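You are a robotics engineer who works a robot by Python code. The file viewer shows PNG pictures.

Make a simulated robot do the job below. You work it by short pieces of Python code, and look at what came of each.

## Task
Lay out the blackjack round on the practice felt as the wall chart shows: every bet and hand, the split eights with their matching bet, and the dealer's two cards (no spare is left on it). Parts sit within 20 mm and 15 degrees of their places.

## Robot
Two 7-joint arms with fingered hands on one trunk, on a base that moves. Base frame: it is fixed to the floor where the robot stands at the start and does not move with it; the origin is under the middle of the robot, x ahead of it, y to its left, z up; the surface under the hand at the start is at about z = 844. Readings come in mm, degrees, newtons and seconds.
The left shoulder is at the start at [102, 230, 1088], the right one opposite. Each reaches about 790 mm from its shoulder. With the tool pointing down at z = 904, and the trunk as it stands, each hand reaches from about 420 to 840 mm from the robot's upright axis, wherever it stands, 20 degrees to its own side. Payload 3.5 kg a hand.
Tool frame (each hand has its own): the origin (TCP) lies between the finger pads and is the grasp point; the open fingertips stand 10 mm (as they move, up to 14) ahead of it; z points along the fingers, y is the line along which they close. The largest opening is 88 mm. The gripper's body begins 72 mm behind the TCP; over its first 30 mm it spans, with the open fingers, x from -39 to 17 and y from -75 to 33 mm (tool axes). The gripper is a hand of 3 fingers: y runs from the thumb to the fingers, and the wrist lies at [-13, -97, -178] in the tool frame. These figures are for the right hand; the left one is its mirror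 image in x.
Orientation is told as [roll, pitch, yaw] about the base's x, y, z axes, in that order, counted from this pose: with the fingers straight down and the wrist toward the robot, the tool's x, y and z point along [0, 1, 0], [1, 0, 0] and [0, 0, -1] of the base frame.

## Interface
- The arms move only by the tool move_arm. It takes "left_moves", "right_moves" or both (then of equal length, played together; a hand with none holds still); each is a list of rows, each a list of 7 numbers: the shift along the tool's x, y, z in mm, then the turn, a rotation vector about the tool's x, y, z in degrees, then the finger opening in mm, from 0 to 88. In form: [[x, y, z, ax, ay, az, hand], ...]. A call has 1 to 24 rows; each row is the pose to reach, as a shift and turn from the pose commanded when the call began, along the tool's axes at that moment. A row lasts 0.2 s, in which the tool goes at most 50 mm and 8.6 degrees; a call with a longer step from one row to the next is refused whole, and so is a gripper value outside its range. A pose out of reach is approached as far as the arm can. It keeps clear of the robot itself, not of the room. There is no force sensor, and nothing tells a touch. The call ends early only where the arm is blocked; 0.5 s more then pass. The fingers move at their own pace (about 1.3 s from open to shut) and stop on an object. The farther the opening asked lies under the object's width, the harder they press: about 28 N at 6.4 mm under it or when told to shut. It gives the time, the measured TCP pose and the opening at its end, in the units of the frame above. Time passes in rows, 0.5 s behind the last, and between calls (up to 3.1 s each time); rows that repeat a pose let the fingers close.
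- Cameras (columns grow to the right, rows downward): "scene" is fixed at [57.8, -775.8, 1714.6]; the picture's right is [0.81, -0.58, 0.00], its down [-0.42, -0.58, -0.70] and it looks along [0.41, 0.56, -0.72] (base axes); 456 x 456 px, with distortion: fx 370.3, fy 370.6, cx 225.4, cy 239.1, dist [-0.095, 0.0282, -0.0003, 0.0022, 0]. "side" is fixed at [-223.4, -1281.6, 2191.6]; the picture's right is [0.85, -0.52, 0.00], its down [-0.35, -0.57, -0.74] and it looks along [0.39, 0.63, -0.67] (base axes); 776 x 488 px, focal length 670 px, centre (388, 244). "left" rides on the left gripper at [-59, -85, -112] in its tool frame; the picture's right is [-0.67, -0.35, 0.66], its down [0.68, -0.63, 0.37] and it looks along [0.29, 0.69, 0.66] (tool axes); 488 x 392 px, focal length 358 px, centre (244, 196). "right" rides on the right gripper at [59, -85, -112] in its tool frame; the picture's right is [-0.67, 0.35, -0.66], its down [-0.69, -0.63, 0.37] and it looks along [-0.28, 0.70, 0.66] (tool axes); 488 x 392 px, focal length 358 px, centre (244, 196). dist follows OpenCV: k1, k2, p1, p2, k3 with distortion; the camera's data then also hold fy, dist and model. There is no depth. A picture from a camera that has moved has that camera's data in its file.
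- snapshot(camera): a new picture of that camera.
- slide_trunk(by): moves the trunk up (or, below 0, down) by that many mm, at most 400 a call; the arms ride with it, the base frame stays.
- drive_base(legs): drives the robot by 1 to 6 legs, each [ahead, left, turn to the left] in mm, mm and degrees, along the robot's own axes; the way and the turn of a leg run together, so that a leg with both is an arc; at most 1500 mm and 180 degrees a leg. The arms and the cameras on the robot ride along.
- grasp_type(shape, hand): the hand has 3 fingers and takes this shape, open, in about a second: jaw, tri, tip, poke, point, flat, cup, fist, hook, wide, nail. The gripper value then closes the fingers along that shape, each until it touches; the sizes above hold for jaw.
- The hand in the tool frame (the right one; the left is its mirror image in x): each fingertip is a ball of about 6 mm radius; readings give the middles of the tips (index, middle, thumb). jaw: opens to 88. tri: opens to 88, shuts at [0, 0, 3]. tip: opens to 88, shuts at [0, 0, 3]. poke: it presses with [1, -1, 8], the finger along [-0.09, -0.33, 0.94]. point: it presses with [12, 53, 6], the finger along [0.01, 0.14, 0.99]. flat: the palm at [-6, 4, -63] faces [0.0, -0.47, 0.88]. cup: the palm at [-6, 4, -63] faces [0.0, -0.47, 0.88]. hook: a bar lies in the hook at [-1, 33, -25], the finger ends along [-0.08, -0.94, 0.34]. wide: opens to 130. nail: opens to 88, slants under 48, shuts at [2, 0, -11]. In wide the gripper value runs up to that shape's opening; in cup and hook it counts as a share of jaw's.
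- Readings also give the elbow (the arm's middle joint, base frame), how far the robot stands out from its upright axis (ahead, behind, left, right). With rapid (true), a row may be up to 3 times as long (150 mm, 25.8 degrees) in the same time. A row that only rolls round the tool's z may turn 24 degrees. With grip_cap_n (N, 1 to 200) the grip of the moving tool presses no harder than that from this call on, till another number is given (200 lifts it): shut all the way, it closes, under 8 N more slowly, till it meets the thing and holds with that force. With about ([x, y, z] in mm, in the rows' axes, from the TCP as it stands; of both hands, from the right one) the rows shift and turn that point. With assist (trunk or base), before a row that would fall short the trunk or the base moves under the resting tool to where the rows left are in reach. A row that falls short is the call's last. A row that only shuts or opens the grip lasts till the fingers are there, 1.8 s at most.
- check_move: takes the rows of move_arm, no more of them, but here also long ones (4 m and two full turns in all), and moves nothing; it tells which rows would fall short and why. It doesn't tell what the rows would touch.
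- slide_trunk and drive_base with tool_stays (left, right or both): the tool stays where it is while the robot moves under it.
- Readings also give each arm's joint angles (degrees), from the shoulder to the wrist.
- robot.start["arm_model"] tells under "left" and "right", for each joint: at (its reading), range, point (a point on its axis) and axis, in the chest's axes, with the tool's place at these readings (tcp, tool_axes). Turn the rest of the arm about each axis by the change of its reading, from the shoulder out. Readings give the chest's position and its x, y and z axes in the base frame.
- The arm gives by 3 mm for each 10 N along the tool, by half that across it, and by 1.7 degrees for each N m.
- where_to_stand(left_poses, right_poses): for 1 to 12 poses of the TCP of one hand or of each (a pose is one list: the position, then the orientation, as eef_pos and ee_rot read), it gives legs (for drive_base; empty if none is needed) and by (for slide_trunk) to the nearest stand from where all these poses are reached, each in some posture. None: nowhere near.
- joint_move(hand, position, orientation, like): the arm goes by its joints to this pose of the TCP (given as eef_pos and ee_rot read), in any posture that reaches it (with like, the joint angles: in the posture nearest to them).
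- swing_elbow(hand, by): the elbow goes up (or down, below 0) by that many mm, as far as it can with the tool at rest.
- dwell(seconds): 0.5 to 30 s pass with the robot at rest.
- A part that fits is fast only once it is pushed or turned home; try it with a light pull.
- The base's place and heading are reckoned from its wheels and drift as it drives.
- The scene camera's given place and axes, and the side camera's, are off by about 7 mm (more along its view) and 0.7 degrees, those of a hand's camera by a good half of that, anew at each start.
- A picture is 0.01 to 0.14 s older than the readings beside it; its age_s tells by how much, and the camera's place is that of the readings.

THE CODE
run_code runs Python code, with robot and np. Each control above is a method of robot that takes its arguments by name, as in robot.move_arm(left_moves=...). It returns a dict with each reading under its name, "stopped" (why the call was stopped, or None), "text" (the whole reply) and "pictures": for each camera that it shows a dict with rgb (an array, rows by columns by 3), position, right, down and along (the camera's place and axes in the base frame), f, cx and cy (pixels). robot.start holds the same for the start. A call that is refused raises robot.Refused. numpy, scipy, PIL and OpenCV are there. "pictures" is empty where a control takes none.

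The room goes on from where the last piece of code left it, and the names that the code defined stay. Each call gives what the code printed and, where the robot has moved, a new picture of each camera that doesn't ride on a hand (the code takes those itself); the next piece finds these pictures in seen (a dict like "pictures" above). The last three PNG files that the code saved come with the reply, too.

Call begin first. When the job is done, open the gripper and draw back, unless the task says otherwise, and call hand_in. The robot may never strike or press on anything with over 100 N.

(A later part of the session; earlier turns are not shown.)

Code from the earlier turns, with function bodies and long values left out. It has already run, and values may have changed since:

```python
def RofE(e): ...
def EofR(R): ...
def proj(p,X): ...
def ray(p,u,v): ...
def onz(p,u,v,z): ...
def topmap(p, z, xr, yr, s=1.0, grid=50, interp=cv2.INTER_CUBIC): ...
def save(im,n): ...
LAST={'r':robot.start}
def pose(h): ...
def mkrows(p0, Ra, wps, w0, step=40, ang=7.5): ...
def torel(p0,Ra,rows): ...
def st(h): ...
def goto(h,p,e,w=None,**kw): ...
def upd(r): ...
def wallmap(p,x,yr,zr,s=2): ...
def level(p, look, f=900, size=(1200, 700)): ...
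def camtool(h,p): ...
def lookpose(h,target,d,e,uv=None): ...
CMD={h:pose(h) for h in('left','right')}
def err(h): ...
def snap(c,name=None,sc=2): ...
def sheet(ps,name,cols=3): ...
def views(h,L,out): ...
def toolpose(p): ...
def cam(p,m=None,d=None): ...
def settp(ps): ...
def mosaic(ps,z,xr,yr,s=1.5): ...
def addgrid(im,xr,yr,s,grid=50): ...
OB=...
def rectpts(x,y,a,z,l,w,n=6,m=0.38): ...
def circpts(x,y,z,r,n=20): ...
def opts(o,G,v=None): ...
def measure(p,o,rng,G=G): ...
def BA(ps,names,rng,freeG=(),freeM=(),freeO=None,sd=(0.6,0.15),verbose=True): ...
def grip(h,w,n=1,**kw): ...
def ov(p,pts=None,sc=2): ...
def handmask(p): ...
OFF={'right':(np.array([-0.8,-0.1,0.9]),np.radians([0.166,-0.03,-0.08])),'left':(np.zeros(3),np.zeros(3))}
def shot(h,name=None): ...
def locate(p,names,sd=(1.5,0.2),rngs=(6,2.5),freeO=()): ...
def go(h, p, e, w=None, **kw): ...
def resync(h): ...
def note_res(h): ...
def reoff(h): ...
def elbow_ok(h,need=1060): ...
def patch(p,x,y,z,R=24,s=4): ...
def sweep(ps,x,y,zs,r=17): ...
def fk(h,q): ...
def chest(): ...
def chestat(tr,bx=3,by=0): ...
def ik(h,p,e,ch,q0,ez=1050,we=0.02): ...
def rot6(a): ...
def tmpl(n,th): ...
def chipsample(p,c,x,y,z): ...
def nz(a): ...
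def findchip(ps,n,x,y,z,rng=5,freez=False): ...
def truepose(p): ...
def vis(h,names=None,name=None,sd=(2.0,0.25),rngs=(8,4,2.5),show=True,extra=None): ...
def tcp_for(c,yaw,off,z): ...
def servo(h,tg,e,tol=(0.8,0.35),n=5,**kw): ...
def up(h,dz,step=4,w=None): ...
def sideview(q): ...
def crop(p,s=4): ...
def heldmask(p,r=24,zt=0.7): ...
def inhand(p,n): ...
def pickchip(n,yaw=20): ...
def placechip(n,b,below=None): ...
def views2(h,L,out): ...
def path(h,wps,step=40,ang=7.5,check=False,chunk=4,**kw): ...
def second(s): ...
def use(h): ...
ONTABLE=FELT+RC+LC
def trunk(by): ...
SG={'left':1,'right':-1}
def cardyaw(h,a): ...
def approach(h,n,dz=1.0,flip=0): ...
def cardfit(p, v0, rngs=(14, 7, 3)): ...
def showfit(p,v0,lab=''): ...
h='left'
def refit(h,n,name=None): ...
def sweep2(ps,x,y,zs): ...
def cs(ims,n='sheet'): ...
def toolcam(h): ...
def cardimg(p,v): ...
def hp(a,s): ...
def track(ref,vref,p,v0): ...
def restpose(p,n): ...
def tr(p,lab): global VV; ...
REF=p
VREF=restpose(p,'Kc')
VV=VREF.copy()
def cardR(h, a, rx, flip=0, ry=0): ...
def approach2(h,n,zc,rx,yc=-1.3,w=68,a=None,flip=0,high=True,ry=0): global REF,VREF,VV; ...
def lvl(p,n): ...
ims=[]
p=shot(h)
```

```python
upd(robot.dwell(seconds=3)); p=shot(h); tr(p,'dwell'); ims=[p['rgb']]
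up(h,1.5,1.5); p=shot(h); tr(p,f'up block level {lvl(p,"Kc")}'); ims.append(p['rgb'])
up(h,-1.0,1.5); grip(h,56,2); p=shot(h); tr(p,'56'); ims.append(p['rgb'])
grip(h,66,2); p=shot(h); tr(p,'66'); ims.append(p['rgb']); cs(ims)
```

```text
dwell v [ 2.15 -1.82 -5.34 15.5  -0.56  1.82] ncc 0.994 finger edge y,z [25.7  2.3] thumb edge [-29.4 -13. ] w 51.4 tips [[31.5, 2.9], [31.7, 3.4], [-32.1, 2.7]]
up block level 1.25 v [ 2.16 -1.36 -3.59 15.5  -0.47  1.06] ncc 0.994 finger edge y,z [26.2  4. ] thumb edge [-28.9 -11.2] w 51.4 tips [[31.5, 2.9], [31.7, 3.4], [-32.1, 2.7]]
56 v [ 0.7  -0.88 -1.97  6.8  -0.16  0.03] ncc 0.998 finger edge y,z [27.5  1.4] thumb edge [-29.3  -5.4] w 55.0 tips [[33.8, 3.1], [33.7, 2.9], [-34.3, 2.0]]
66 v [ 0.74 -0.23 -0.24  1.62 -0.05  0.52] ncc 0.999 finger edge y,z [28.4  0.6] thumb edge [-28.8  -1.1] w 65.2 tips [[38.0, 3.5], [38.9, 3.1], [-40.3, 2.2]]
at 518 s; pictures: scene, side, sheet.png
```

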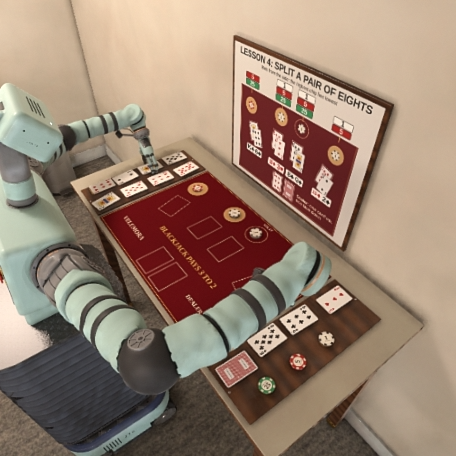

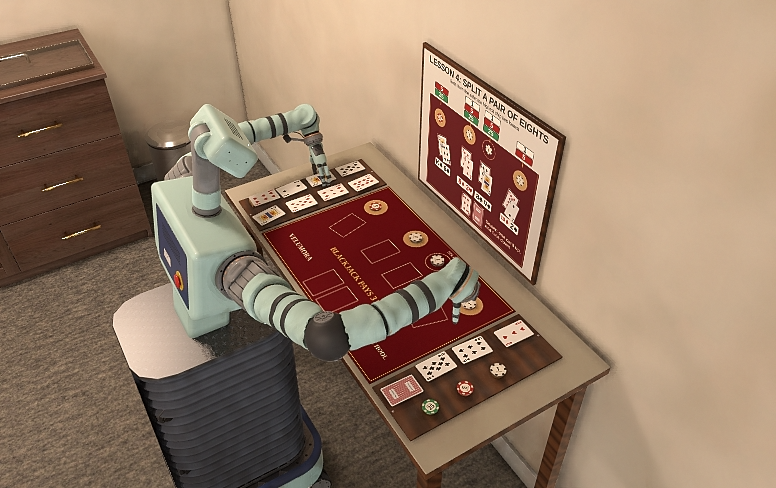

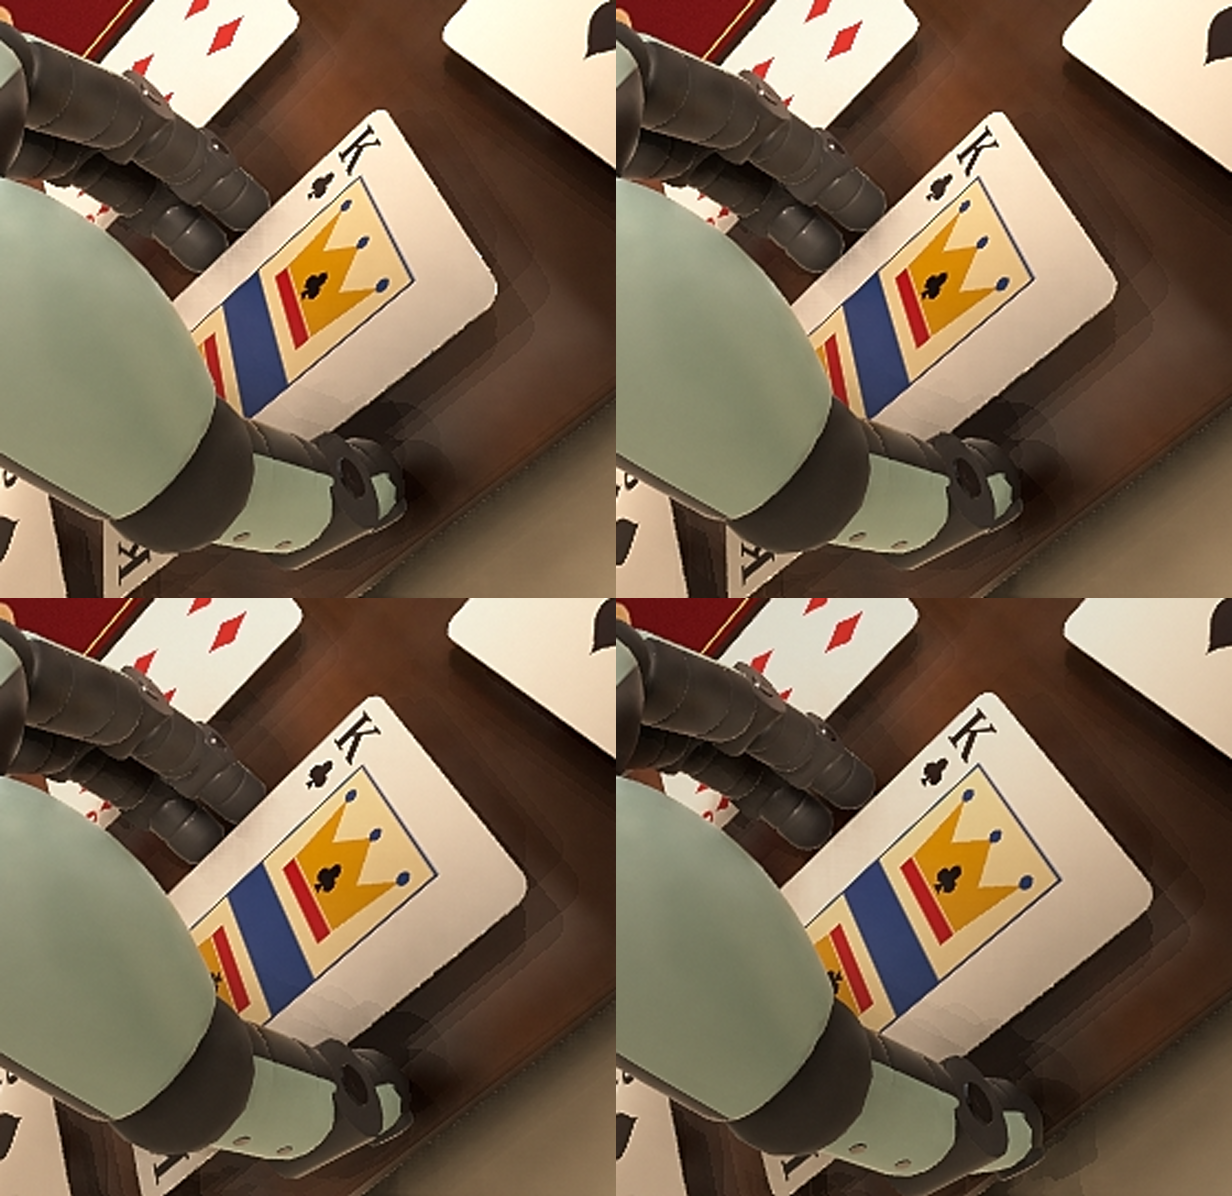

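```python
up(h,35,15); refit(h,'Kc')
p=approach2('left','Kc',-1.0,0.0,yc=-0.5,w=66,high=False); ims=[]
for w in(60,56,52.8):
    grip(h,w,2,grip_cap_n=1); p=shot(h); tr(p,f'cmd {w}'); ims.append(p['rgb'])
upd(robot.dwell(seconds=2)); p=shot(h); tr(p,'dwell'); ims.append(p['rgb']); cs(ims)
```

```text
Kc was [ 5.329e+02  3.936e+02 -8.000e-01  8.565e+02] now [533.6 393.2 856.8] -1.4 tilt 0.4 40 0.02
rest pose in tool [ 1.25 -1.05 -0.85  0.15 -0.19 -0.14] cardfit [ 1.26 -1.07 -0.89  0.36 -0.28 -0.15] elbow 1054.2
cmd 60 v [ 0.95 -0.97 -0.92  0.04 -0.29 -0.39] ncc 0.999 finger edge y,z [27.6 -0.9] thumb edge [-29.6  -0.9] w 60.7 tips [[35.9, 3.3], [37.2, 3.2], [-37.0, 1.8]]
cmd 56 v [ 0.97  0.33 -1.82 -1.61  0.3  -0.63] ncc 0.999 finger edge y,z [28.9 -2.6] thumb edge [-28.3  -1. ] w 55.2 tips [[33.7, 3.0], [33.7, 3.3], [-34.5, 2.7]]
cmd 52.8 v [ 0.1   2.07 -5.08 -8.85 -2.06  0.91] ncc 0.999 finger edge y,z [30.3 -9.5] thumb edge [-26.2  -0.7] w 51.9 tips [[33.2, 2.8], [33.2, 2.7], [-32.6, 1.8]]
dwell v [ 0.04  2.1  -5.36 -9.63 -2.07  1.06] ncc 0.999 finger edge y,z [ 30.3 -10.2] thumb edge [-26.1  -0.6] w 51.8 tips [[31.8, 2.8], [33.2, 2.7], [-32.6, 1.8]]
at 527 s; pictures: scene, side, sheet.png
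```

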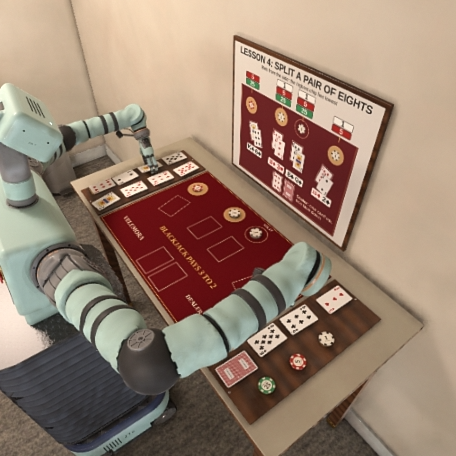

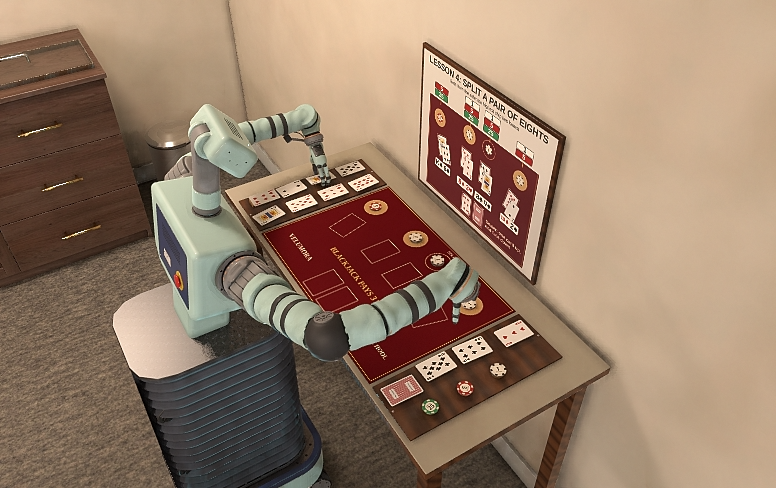

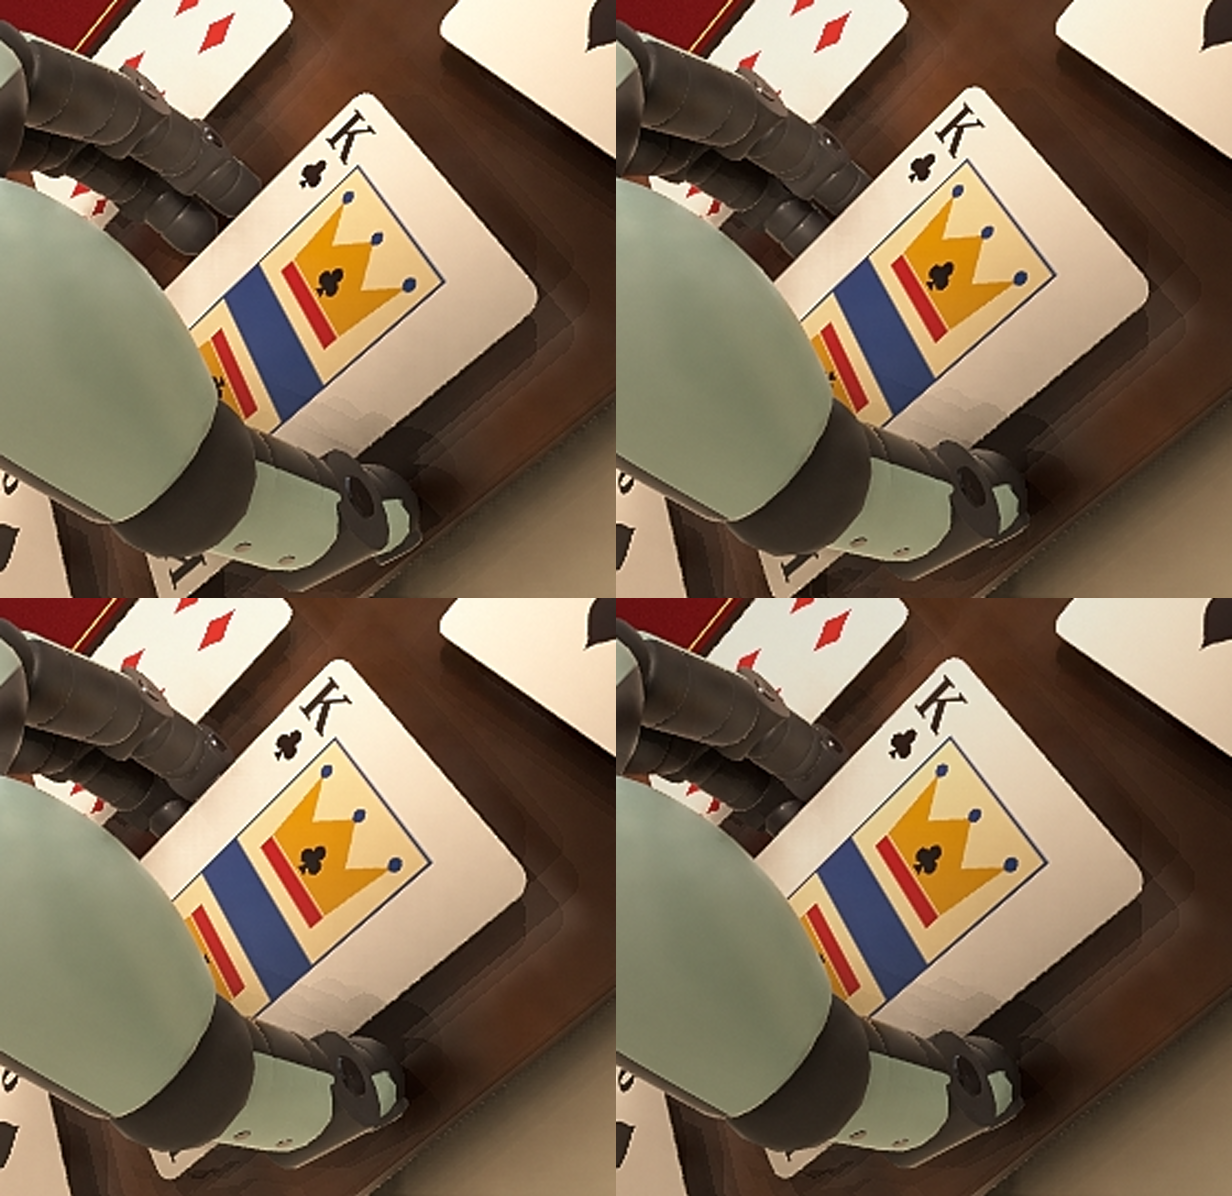

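```python
ims=[]
for i in range(2):
    upd(robot.dwell(seconds=4)); p=shot(h); tr(p,'dwell')
ims.append(p['rgb'])
grip(h,49.6,2,grip_cap_n=1); p=shot(h); tr(p,'49.6'); ims.append(p['rgb'])
for i in range(2):
    upd(robot.dwell(seconds=2)); p=shot(h); tr(p,'dwell'); ims.append(p['rgb'])
cs(ims)
```

```text
dwell v [ 0.05  2.12 -5.34 -9.64 -2.05  1.06] ncc 0.999 finger edge y,z [ 30.3 -10.1] thumb edge [-26.1  -0.5] w 51.8 tips [[31.8, 2.8], [33.2, 2.7], [-32.6, 1.8]]
dwell v [ 0.04  2.11 -5.36 -9.64 -2.08  1.06] ncc 0.999 finger edge y,z [ 30.3 -10.2] thumb edge [-26.1  -0.6] w 51.8 tips [[31.8, 2.8], [33.2, 2.7], [-32.6, 1.8]]
49.6 v [  0.07   2.25  -5.52 -10.04  -2.02   1.35] ncc 0.998 finger edge y,z [ 30.4 -10.5] thumb edge [-25.9  -0.5] w 50.4 tips [[31.8, 2.8], [31.6, 3.5], [-32.6, 1.8]]
dwell v [ -1.36   2.77  -7.74 -19.12   1.17   3.58] ncc 0.997 finger edge y,z [ 29.7 -17.1] thumb edge [-24.2   1.6] w 48.8 tips [[31.6, 2.7], [31.1, 3.3], [-31.4, 2.6]]
dwell v [ -1.36   2.76  -7.75 -19.15   1.18   3.58] ncc 0.997 finger edge y,z [ 29.7 -17.1] thumb edge [-24.2   1.6] w 48.8 tips [[31.6, 2.7], [31.1, 3.3], [-31.4, 2.6]]
at 540 s; pictures: scene, side, sheet.png
```

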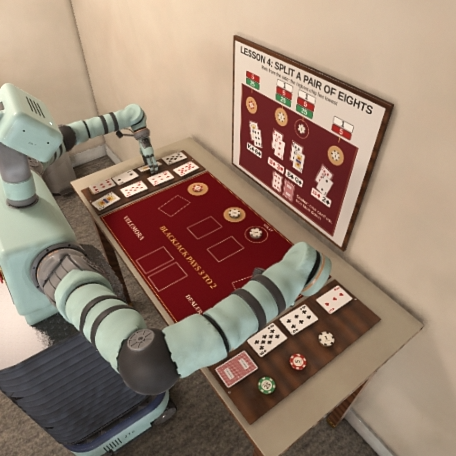

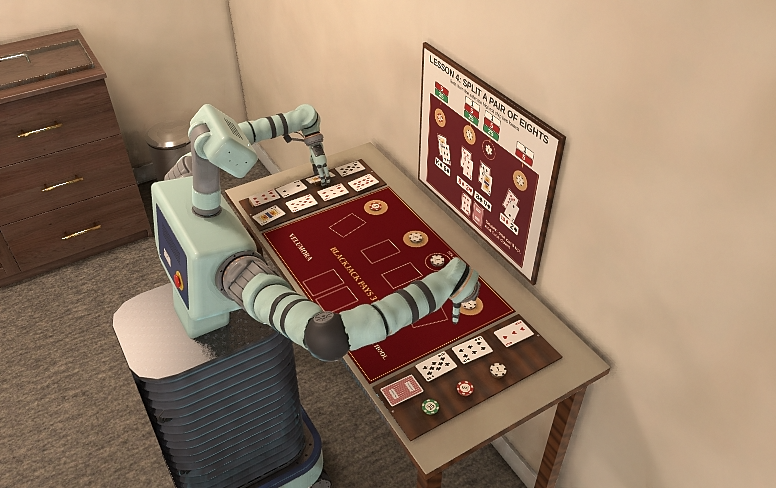

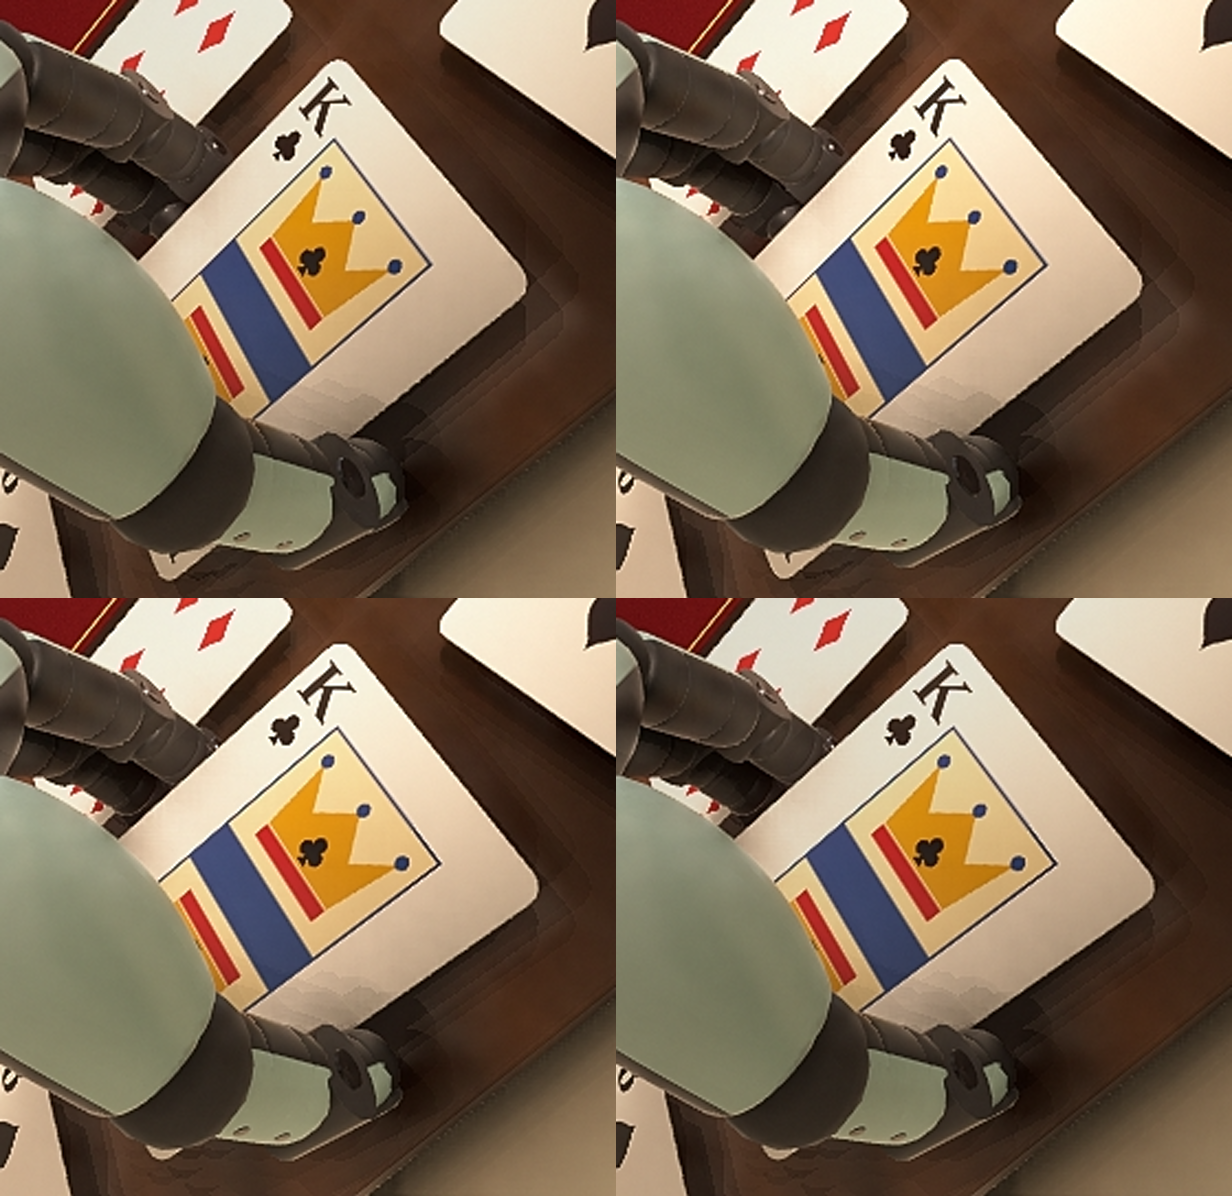

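```python
grip(h,53,2); p=shot(h); tr(p,'53'); grip(h,57,2); grip(h,66,2); p=shot(h); tr(p,'66')
up(h,35,15); refit(h,'Kc')
p=approach2('left','Kc',-0.9,0.6,yc=0.3,w=66,high=False); ims=[]
for w in(60,54.5):
    grip(h,w,2,grip_cap_n=1); p=shot(h); tr(p,f'cmd {w}')
upd(robot.dwell(seconds=1.5)); p=shot(h); tr(p,'dwell'); ims.append(p['rgb'])
for i in range(2):
    up(h,2,1); p=shot(h); tr(p,f'up block level {lvl(p,"Kc")}'); ims.append(p['rgb'])
upd(robot.dwell(seconds=3)); p=shot(h); tr(p,'dwell'); ims.append(p['rgb']); cs(ims)
```

```text
53 v [-1.53  1.84 -3.95 -9.44  0.49  4.34] ncc 0.997 finger edge y,z [30.  -8.6] thumb edge [-26.3   0.7] w 52.4 tips [[32.5, 2.5], [33.2, 2.7], [-32.2, 1.8]]
66 v [-1.64  0.04 -1.   -0.18 -0.26  2.99] ncc 0.996 finger edge y,z [28.6 -1.1] thumb edge [-28.5  -0.9] w 64.7 tips [[39.2, 3.6], [38.8, 3.4], [-39.4, 2.2]]
Kc was [533.6 393.2  -1.4 856.5] now [530.8 392.6 856.8] -4.6 tilt 0.6 40 0.02
rest pose in tool [ 1.45  0.11 -0.26  0.72  0.32 -0.06] cardfit [ 1.48  0.13 -0.16  0.87  0.09 -0.01] elbow 1054.2
cmd 60 v [ 1.13  0.5  -0.87  0.71  0.44 -0.02] ncc 0.999 finger edge y,z [29.1 -0.5] thumb edge [-28.1  -1.2] w 60.2 tips [[36.1, 2.9], [36.4, 3.0], [-36.4, 2.1]]
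cmd 54.5 v [ 0.59  0.79 -3.48 -4.38 -1.26  1.47] ncc 0.999 finger edge y,z [29.3 -5.7] thumb edge [-27.7  -1.3] w 54.1 tips [[32.5, 3.4], [34.0, 2.5], [-34.1, 1.8]]
dwell v [ 0.57  0.8  -3.57 -4.4  -1.33  1.47] ncc 0.999 finger edge y,z [29.3 -5.8] thumb edge [-27.7  -1.4] w 53.6 tips [[32.5, 3.4], [32.7, 2.7], [-34.1, 1.8]]
up block level 1.49 v [ 0.54  0.77 -3.34 -4.3  -5.56  1.66] ncc 0.997 finger edge y,z [29.3 -5.5] thumb edge [-27.7  -1.2] w 53.6 tips [[32.5, 3.4], [32.7, 2.7], [-34.1, 1.8]]
up block level 3.15 v [ 0.57  0.82 -3.12 -4.54 -8.02  1.68] ncc 0.995 finger edge y,z [29.3 -5.4] thumb edge [-27.7  -0.8] w 53.6 tips [[32.5, 3.4], [32.7, 2.7], [-34.1, 1.8]]
dwell v [ 0.56  0.81 -3.14 -4.52 -7.93  1.69] ncc 0.996 finger edge y,z [29.3 -5.4] thumb edge [-27.7  -0.8] w 53.6 tips [[32.5, 3.4], [32.7, 2.7], [-34.1, 1.8]]
at 558 s; pictures: scene, side, sheet.png
```

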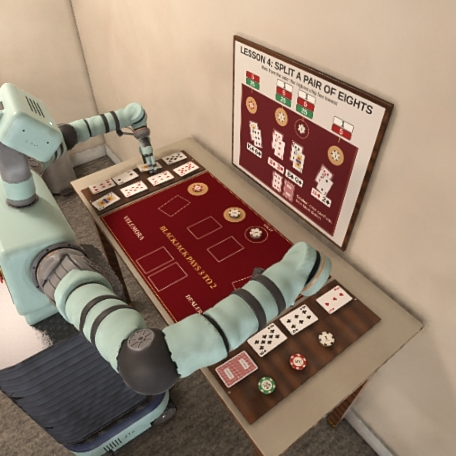

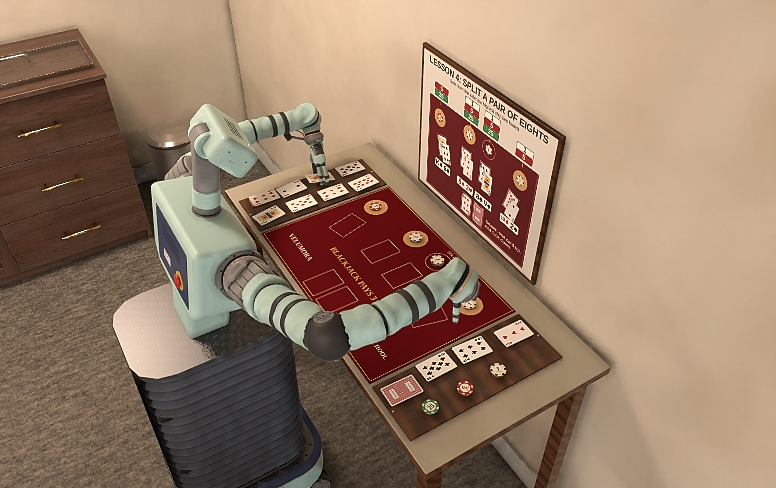

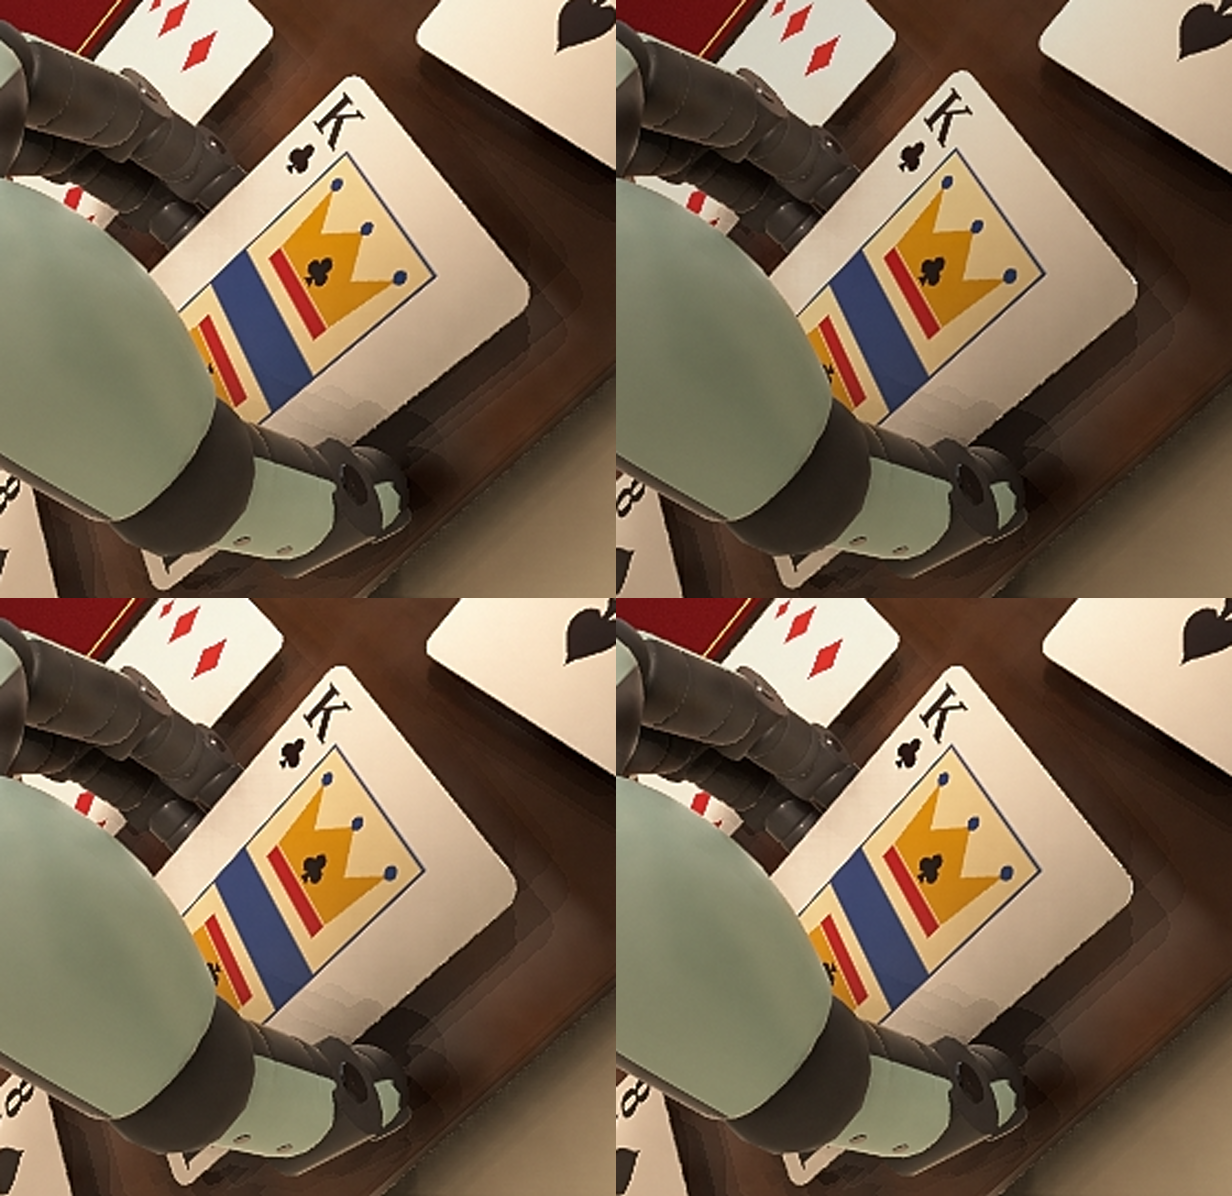

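```python
def approach2(h,n,zc,rx,yc=-1.3,w=68,a=None,flip=0,high=True,ry=0,xc=1.0,top=40):
    use(h); x,y,a0,z=OB[n]['v']; R=cardR(h,a0 if a is None else a,rx,flip,ry); tg=np.array([x,y,z])-R@np.array([xc*SG[h],yc,zc])
    if high:
        if CMD[h][0][2]<930: up(h,940-CMD[h][0][2],25)
        go(h,[tg[0],tg[1],940],R,w,grip_cap_n=200); elbow_ok(h,1075); vis(h,rngs=(12,7,3),show=False)
    go(h,tg+[0,0,top],R,w,step=16,grip_cap_n=200); vis(h,show=False)
    go(h,tg+[0,0,14],R,step=13); vis(h,show=False)
    go(h,tg+[0,0,3],R,step=6); vis(h,show=False)
    p=servo(h,tg,R,tol=(0.5,0.25),n=6,show=False)
    global REF,VREF,VV
    REF=p; VREF=restpose(p,n); VV=VREF.copy(); print('rest pose in tool',VREF.round(2),'cardfit',cardfit(p,VREF)[0].round(2),'elbow',LAST['r'][h+'_elbow'][2])
    return p
up(h,-3.5,1); grip(h,58,2); grip(h,66,2); up(h,35,15); refit(h,'Kc')
p=approach2('left','Kc',-0.9,0.6,yc=0.3,w=66,high=False,xc=-1.6,a=-3); ims=[]
for w in(60,54.5):
    grip(h,w,2,grip_cap_n=1); p=shot(h); tr(p,f'cmd {w}')
upd(robot.dwell(seconds=1.5)); p=shot(h); tr(p,'dwell'); ims.append(p['rgb'])
for i in range(2):
    up(h,2,1); p=shot(h); tr(p,f'up block level {lvl(p,"Kc")}'); ims.append(p['rgb'])
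upd(robot.dwell(seconds=3)); p=shot(h); tr(p,'dwell'); ims.append(p['rgb']); cs(ims)
```

```text
Kc was [530.8 392.6  -4.6 856.5] now [530.6 393.  856.2] -5.2 tilt 0.1 40 0.03
rest pose in tool [-1.21  0.54 -1.05  0.84 -0.11  1.95] cardfit [-1.21  0.55 -0.89  0.91 -0.2   1.92] elbow 1053.4
cmd 60 v [-1.28  0.52 -1.    0.83 -0.09  1.93] ncc 0.999 finger edge y,z [29.1 -0.6] thumb edge [-28.1  -1.4] w 60.0 tips [[35.7, 3.0], [36.1, 2.4], [-37.0, 2.0]]
cmd 54.5 v [-1.13  0.33 -2.07 -1.35 -1.04  1.92] ncc 0.999 finger edge y,z [28.9 -2.8] thumb edge [-28.2  -1.4] w 54.7 tips [[34.5, 3.5], [34.4, 3.8], [-34.3, 1.9]]
dwell v [-1.29  1.27 -2.85 -5.17 -1.    2.3 ] ncc 0.998 finger edge y,z [29.7 -5.4] thumb edge [-27.2  -0.3] w 56.4 tips [[33.2, 2.1], [34.4, 3.8], [-32.6, 2.5]]
up block level 1.19 v [-1.5  -0.36 -0.3  -5.21  0.46  2.97] ncc 0.999 finger edge y,z [28.1 -2.9] thumb edge [-28.8   2.3] w 55.6 tips [[33.2, 2.1], [34.4, 3.8], [-35.7, 2.4]]
up block level 3.17 v [-1.99 -0.46  1.13 -7.37  0.67  3.25] ncc 0.998 finger edge y,z [27.9 -2.5] thumb edge [-28.8   4.8] w 52.8 tips [[33.2, 2.1], [32.8, 3.1], [-34.2, 1.7]]
dwell v [-2.   -0.38  0.78 -8.03  0.75  3.26] ncc 0.998 finger edge y,z [27.9 -3.2] thumb edge [-28.7   4.8] w 53.1 tips [[33.2, 2.1], [32.8, 3.1], [-34.2, 1.7]]
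at 573 s; pictures: scene, side, sheet.png
```

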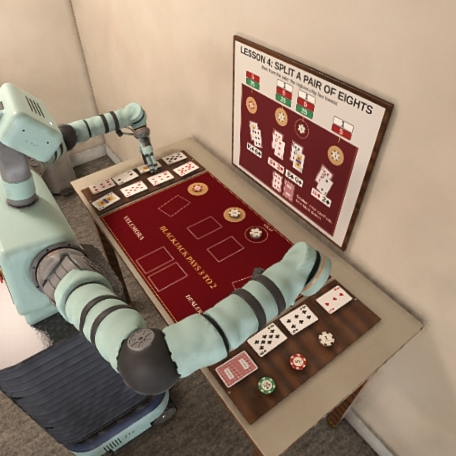

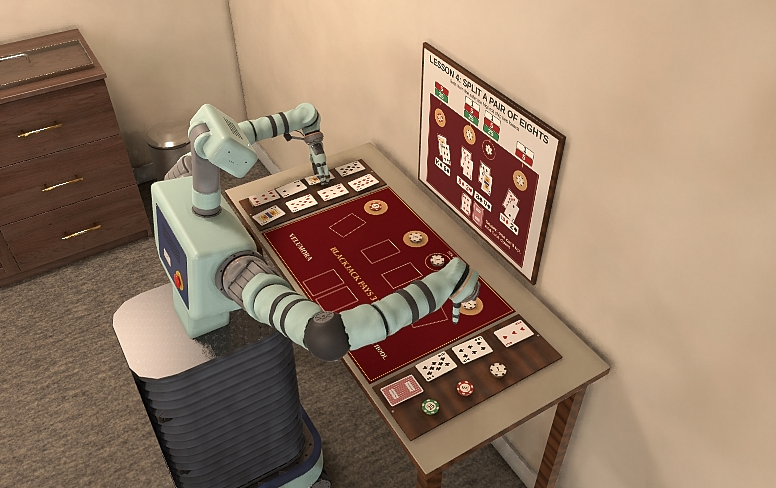

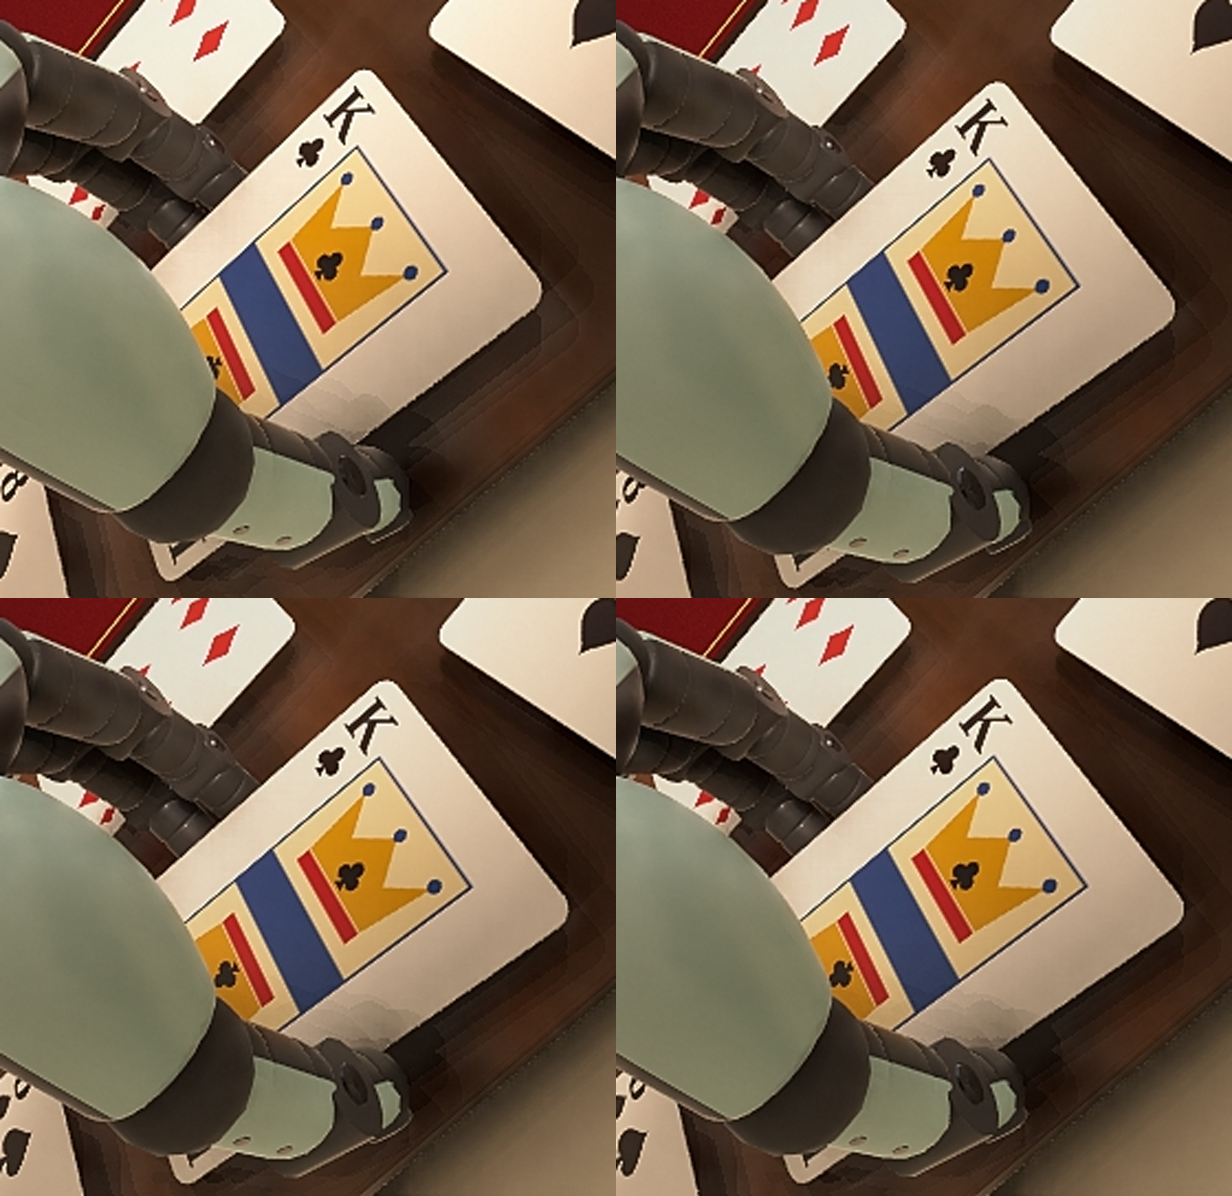

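```python
grip(h,58,2); grip(h,66,2); p=shot(h); tr(p,'open'); up(h,35,15); refit(h,'Kc','l1')
def keypose(h,c,a,k,z0,xc=1.0):
    # k=(s_thumb,u_thumb,s_finger,u_finger) in the card's frame; s toward the fingers
    R0_=RofE([0,0,cardyaw(h,a)]); ey=R0_[:,1]; ex=R0_[:,0]; up_=np.array([0,0,1.])
    T=np.array([c[0],c[1],z0])+ey*k[0]+up_*k[1]; F=np.array([c[0],c[1],z0])+ey*k[2]+up_*k[3]
    d=np.linalg.norm(F-T); y=(F-T)/d; R=np.stack([ex,y,np.cross(ex,y)],1)
    return (T+F)/2+0.4*y-2.6*R[:,2]-ex*xc*SG[h],R,max(0,d-12)
ZB=846.4
KEYS=[(-35.5,7.2,35,6.8),(-34,7.3,30.5,6.9),(-33.5,7.5,27,7.2),(-33,7.7,23.5,15),(-33,7.8,19.5,19),(-32.5,8.2,14,19),(-32.5,8.2,8,19),(-32.5,8.3,2,19),(-32,8.5,-2.5,19),(-31,12,-7,19),(-30,16,-11.5,19.5),(-28.5,19.5,-16.5,19.5)]
c=OB['Kc']['v']
for k in KEYS:
    t,R,w=keypose(h,c,c[2],k,ZB); e_,q,el=ik('left',t,EofR(R),chest(),np.array(LAST['r']['left_joint angles'])); print(t.round(1),EofR(R).round(1),round(w,1),round(e_,1),q.round(),el.round())
```

```text
open v [-1.79 -0.36  3.11  0.82 -0.05  2.16] ncc 0.998 finger edge y,z [28.2  3.5] thumb edge [-28.9   2.7] w 63.4 tips [[37.6, 3.3], [38.3, 2.6], [-39.5, 1.7]]
Kc was [530.6 393.   -5.2 856.5] now [530.3 393.9 856.1] -5.4 tilt 0.1 41 0.03
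[529.3 393.8 856. ] [  0.    0.3 -95.4] 58.5 0.0 [  57.   64.  -40.   57.  147. -110.  -59.] [ 265.  465. 1055.]
[529.4 395.3 856.1] [  0.    0.4 -95.4] 52.5 0.0 [  57.   64.  -40.   57.  147. -111.  -59.] [ 265.  465. 1055.]
[529.6 396.8 856.3] [  0.    0.3 -95.4] 48.5 0.0 [  57.   63.  -40.   57.  147. -111.  -60.] [ 266.  465. 1055.]
[529.8 398.6 860.4] [ -0.   -7.4 -95.4] 45.0 0.0 [  58.   61.  -37.   48.  155. -118.  -61.] [ 273.  457. 1050.]
[530.  400.8 862.4] [  0.  -12.  -95.4] 41.7 0.0 [  58.   58.  -34.   41.  159. -125.  -60.] [ 282.  447. 1045.]
[530.2 403.4 862.6] [  0.  -13.1 -95.4] 35.7 0.0 [  58.   57.  -30.   38.  158. -129.  -59.] [ 285.  442. 1041.]
[530.5 406.4 862.6] [  0.  -14.9 -95.4] 29.9 0.0 [  59.   54.  -24.   33.  157. -135.  -57.] [ 293.  433. 1039.]
[530.8 409.5 862.7] [  0.  -17.2 -95.4] 24.1 0.0 [  62.   52.  -23.   25.  159. -140.  -57.] [ 304.  422. 1045.]
[531.  411.6 862.7] [  0.  -19.6 -95.4] 19.3 1.4 [  66.   50.  -22.   15.  160. -146.  -58.] [ 318.  409. 1056.]
[531.1 413.2 864.5] [ -0.  -16.3 -95.4] 13.0 0.0 [  62.   52.  -22.   25.  158. -141.  -57.] [ 304.  423. 1046.]
[531.3 414.7 866.8] [  0.  -10.7 -95.4] 6.8 0.0 [  60.   58.  -33.   37.  158. -128.  -60.] [ 287.  444. 1050.]
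[531.4 416.  868.5] [  0.    0.  -95.4] 0.0 0.0 [  59.   64.  -39.   52.  150. -116.  -60.] [ 270.  463. 1062.]
at 576 s; pictures: scene, side, l1.png
```

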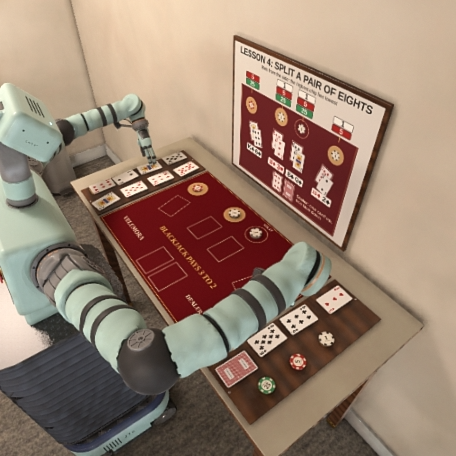

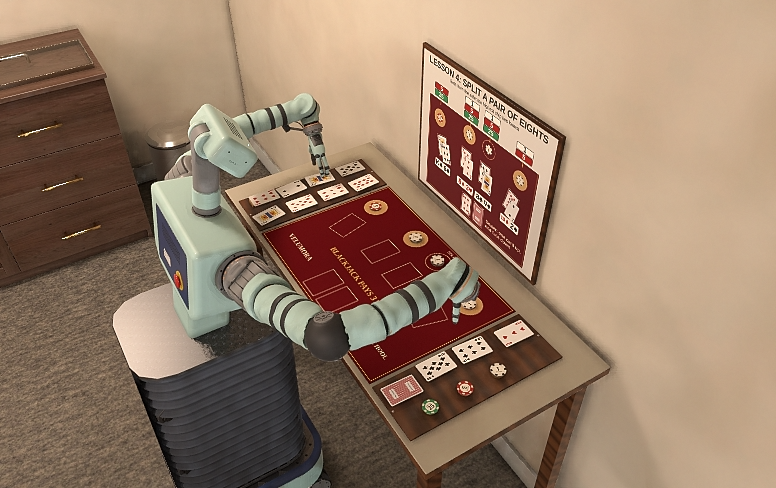

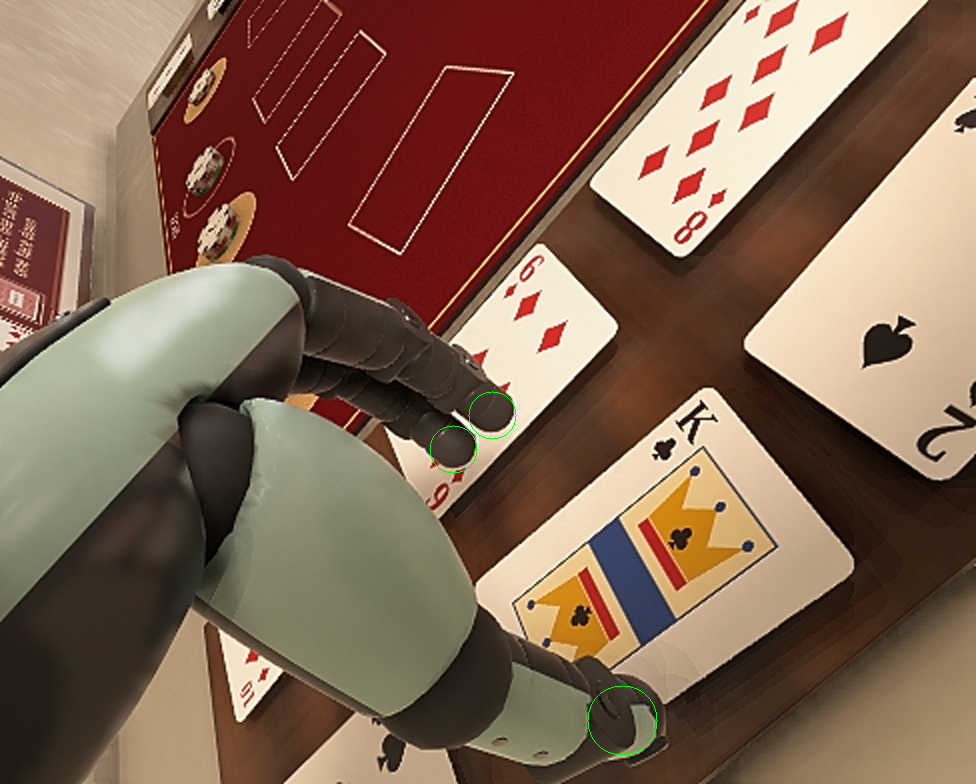

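```python
def drive(dy):
    r=upd(robot.drive_base(legs=[[0,dy,0]])); o={k:OFF[k] for k in OFF}; resync('left'); resync('right'); print(r['robot x, y, heading'],r['stands out'],r['text'].split('\n')[-1])
go(h,[520,330,960],[0,0,-90]); drive(120); st('left'); st('right')
go(h,[530,393,940],[0,0,-90]); p=vis(h,rngs=(20,12,6,3),sd=(4,.5),name='l1')
for k in KEYS[::4]:
    t,R,w=keypose(h,c,-1,k,ZB); e_,q,el=ik('left',t,EofR(R),chest(),np.array(LAST['r']['left_joint angles'])); print(t.round(1),EofR(R).round(1),round(w,1),round(e_,1),q.round(),el.round())
```

```text
[-2.6, 122.8, 0.4] [592.0, 230.0, 552.0, 599.0] chest axes: [[0.9854, 0.001, -0.1703], [-0.001, 1.0, 0.0001], [0.1703, 0.0001, 0.9854]]
left [519.9, 452.2, 960.1] [0.1, 0.2, -89.9] w 63.4 j [62.4, 73.5, -40.5, 79.0, 151.1, -103.9, -38.9] elb [252.4, 607.5, 1106.0]
right [473.8, -350.2, 1052.1] [0.3, 0.7, 30.2] w 70.9 j [39.4, 110.8, -29.4, 92.5, 146.9, -67.6, -13.3] elb [106.2, -401.4, 1224.9]
vis [530.05 391.49 940.52] [-1.000e-02  9.000e-02 -9.005e+01] read [529.9 393.3 940.6] n 100 med 0.09 sd [0.16 0.1  0.28] w 63.4
[529.3 393.7 856. ] [  0.    0.3 -91. ] 58.5 0.0 [ 58.  62. -46.  78. 137. -90. -46.] [ 271.  580. 1050.]
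[529.4 400.8 862.4] [  0. -12. -91.] 41.7 0.0 [ 56.  63. -46.  72. 151. -90. -57.] [ 264.  585. 1048.]
[529.6 411.6 862.7] [  0.  -19.6 -91. ] 19.3 0.0 [ 53.  62. -43.  66. 160. -95. -62.] [ 261.  584. 1037.]
at 580 s; pictures: scene, side, l1.png
```

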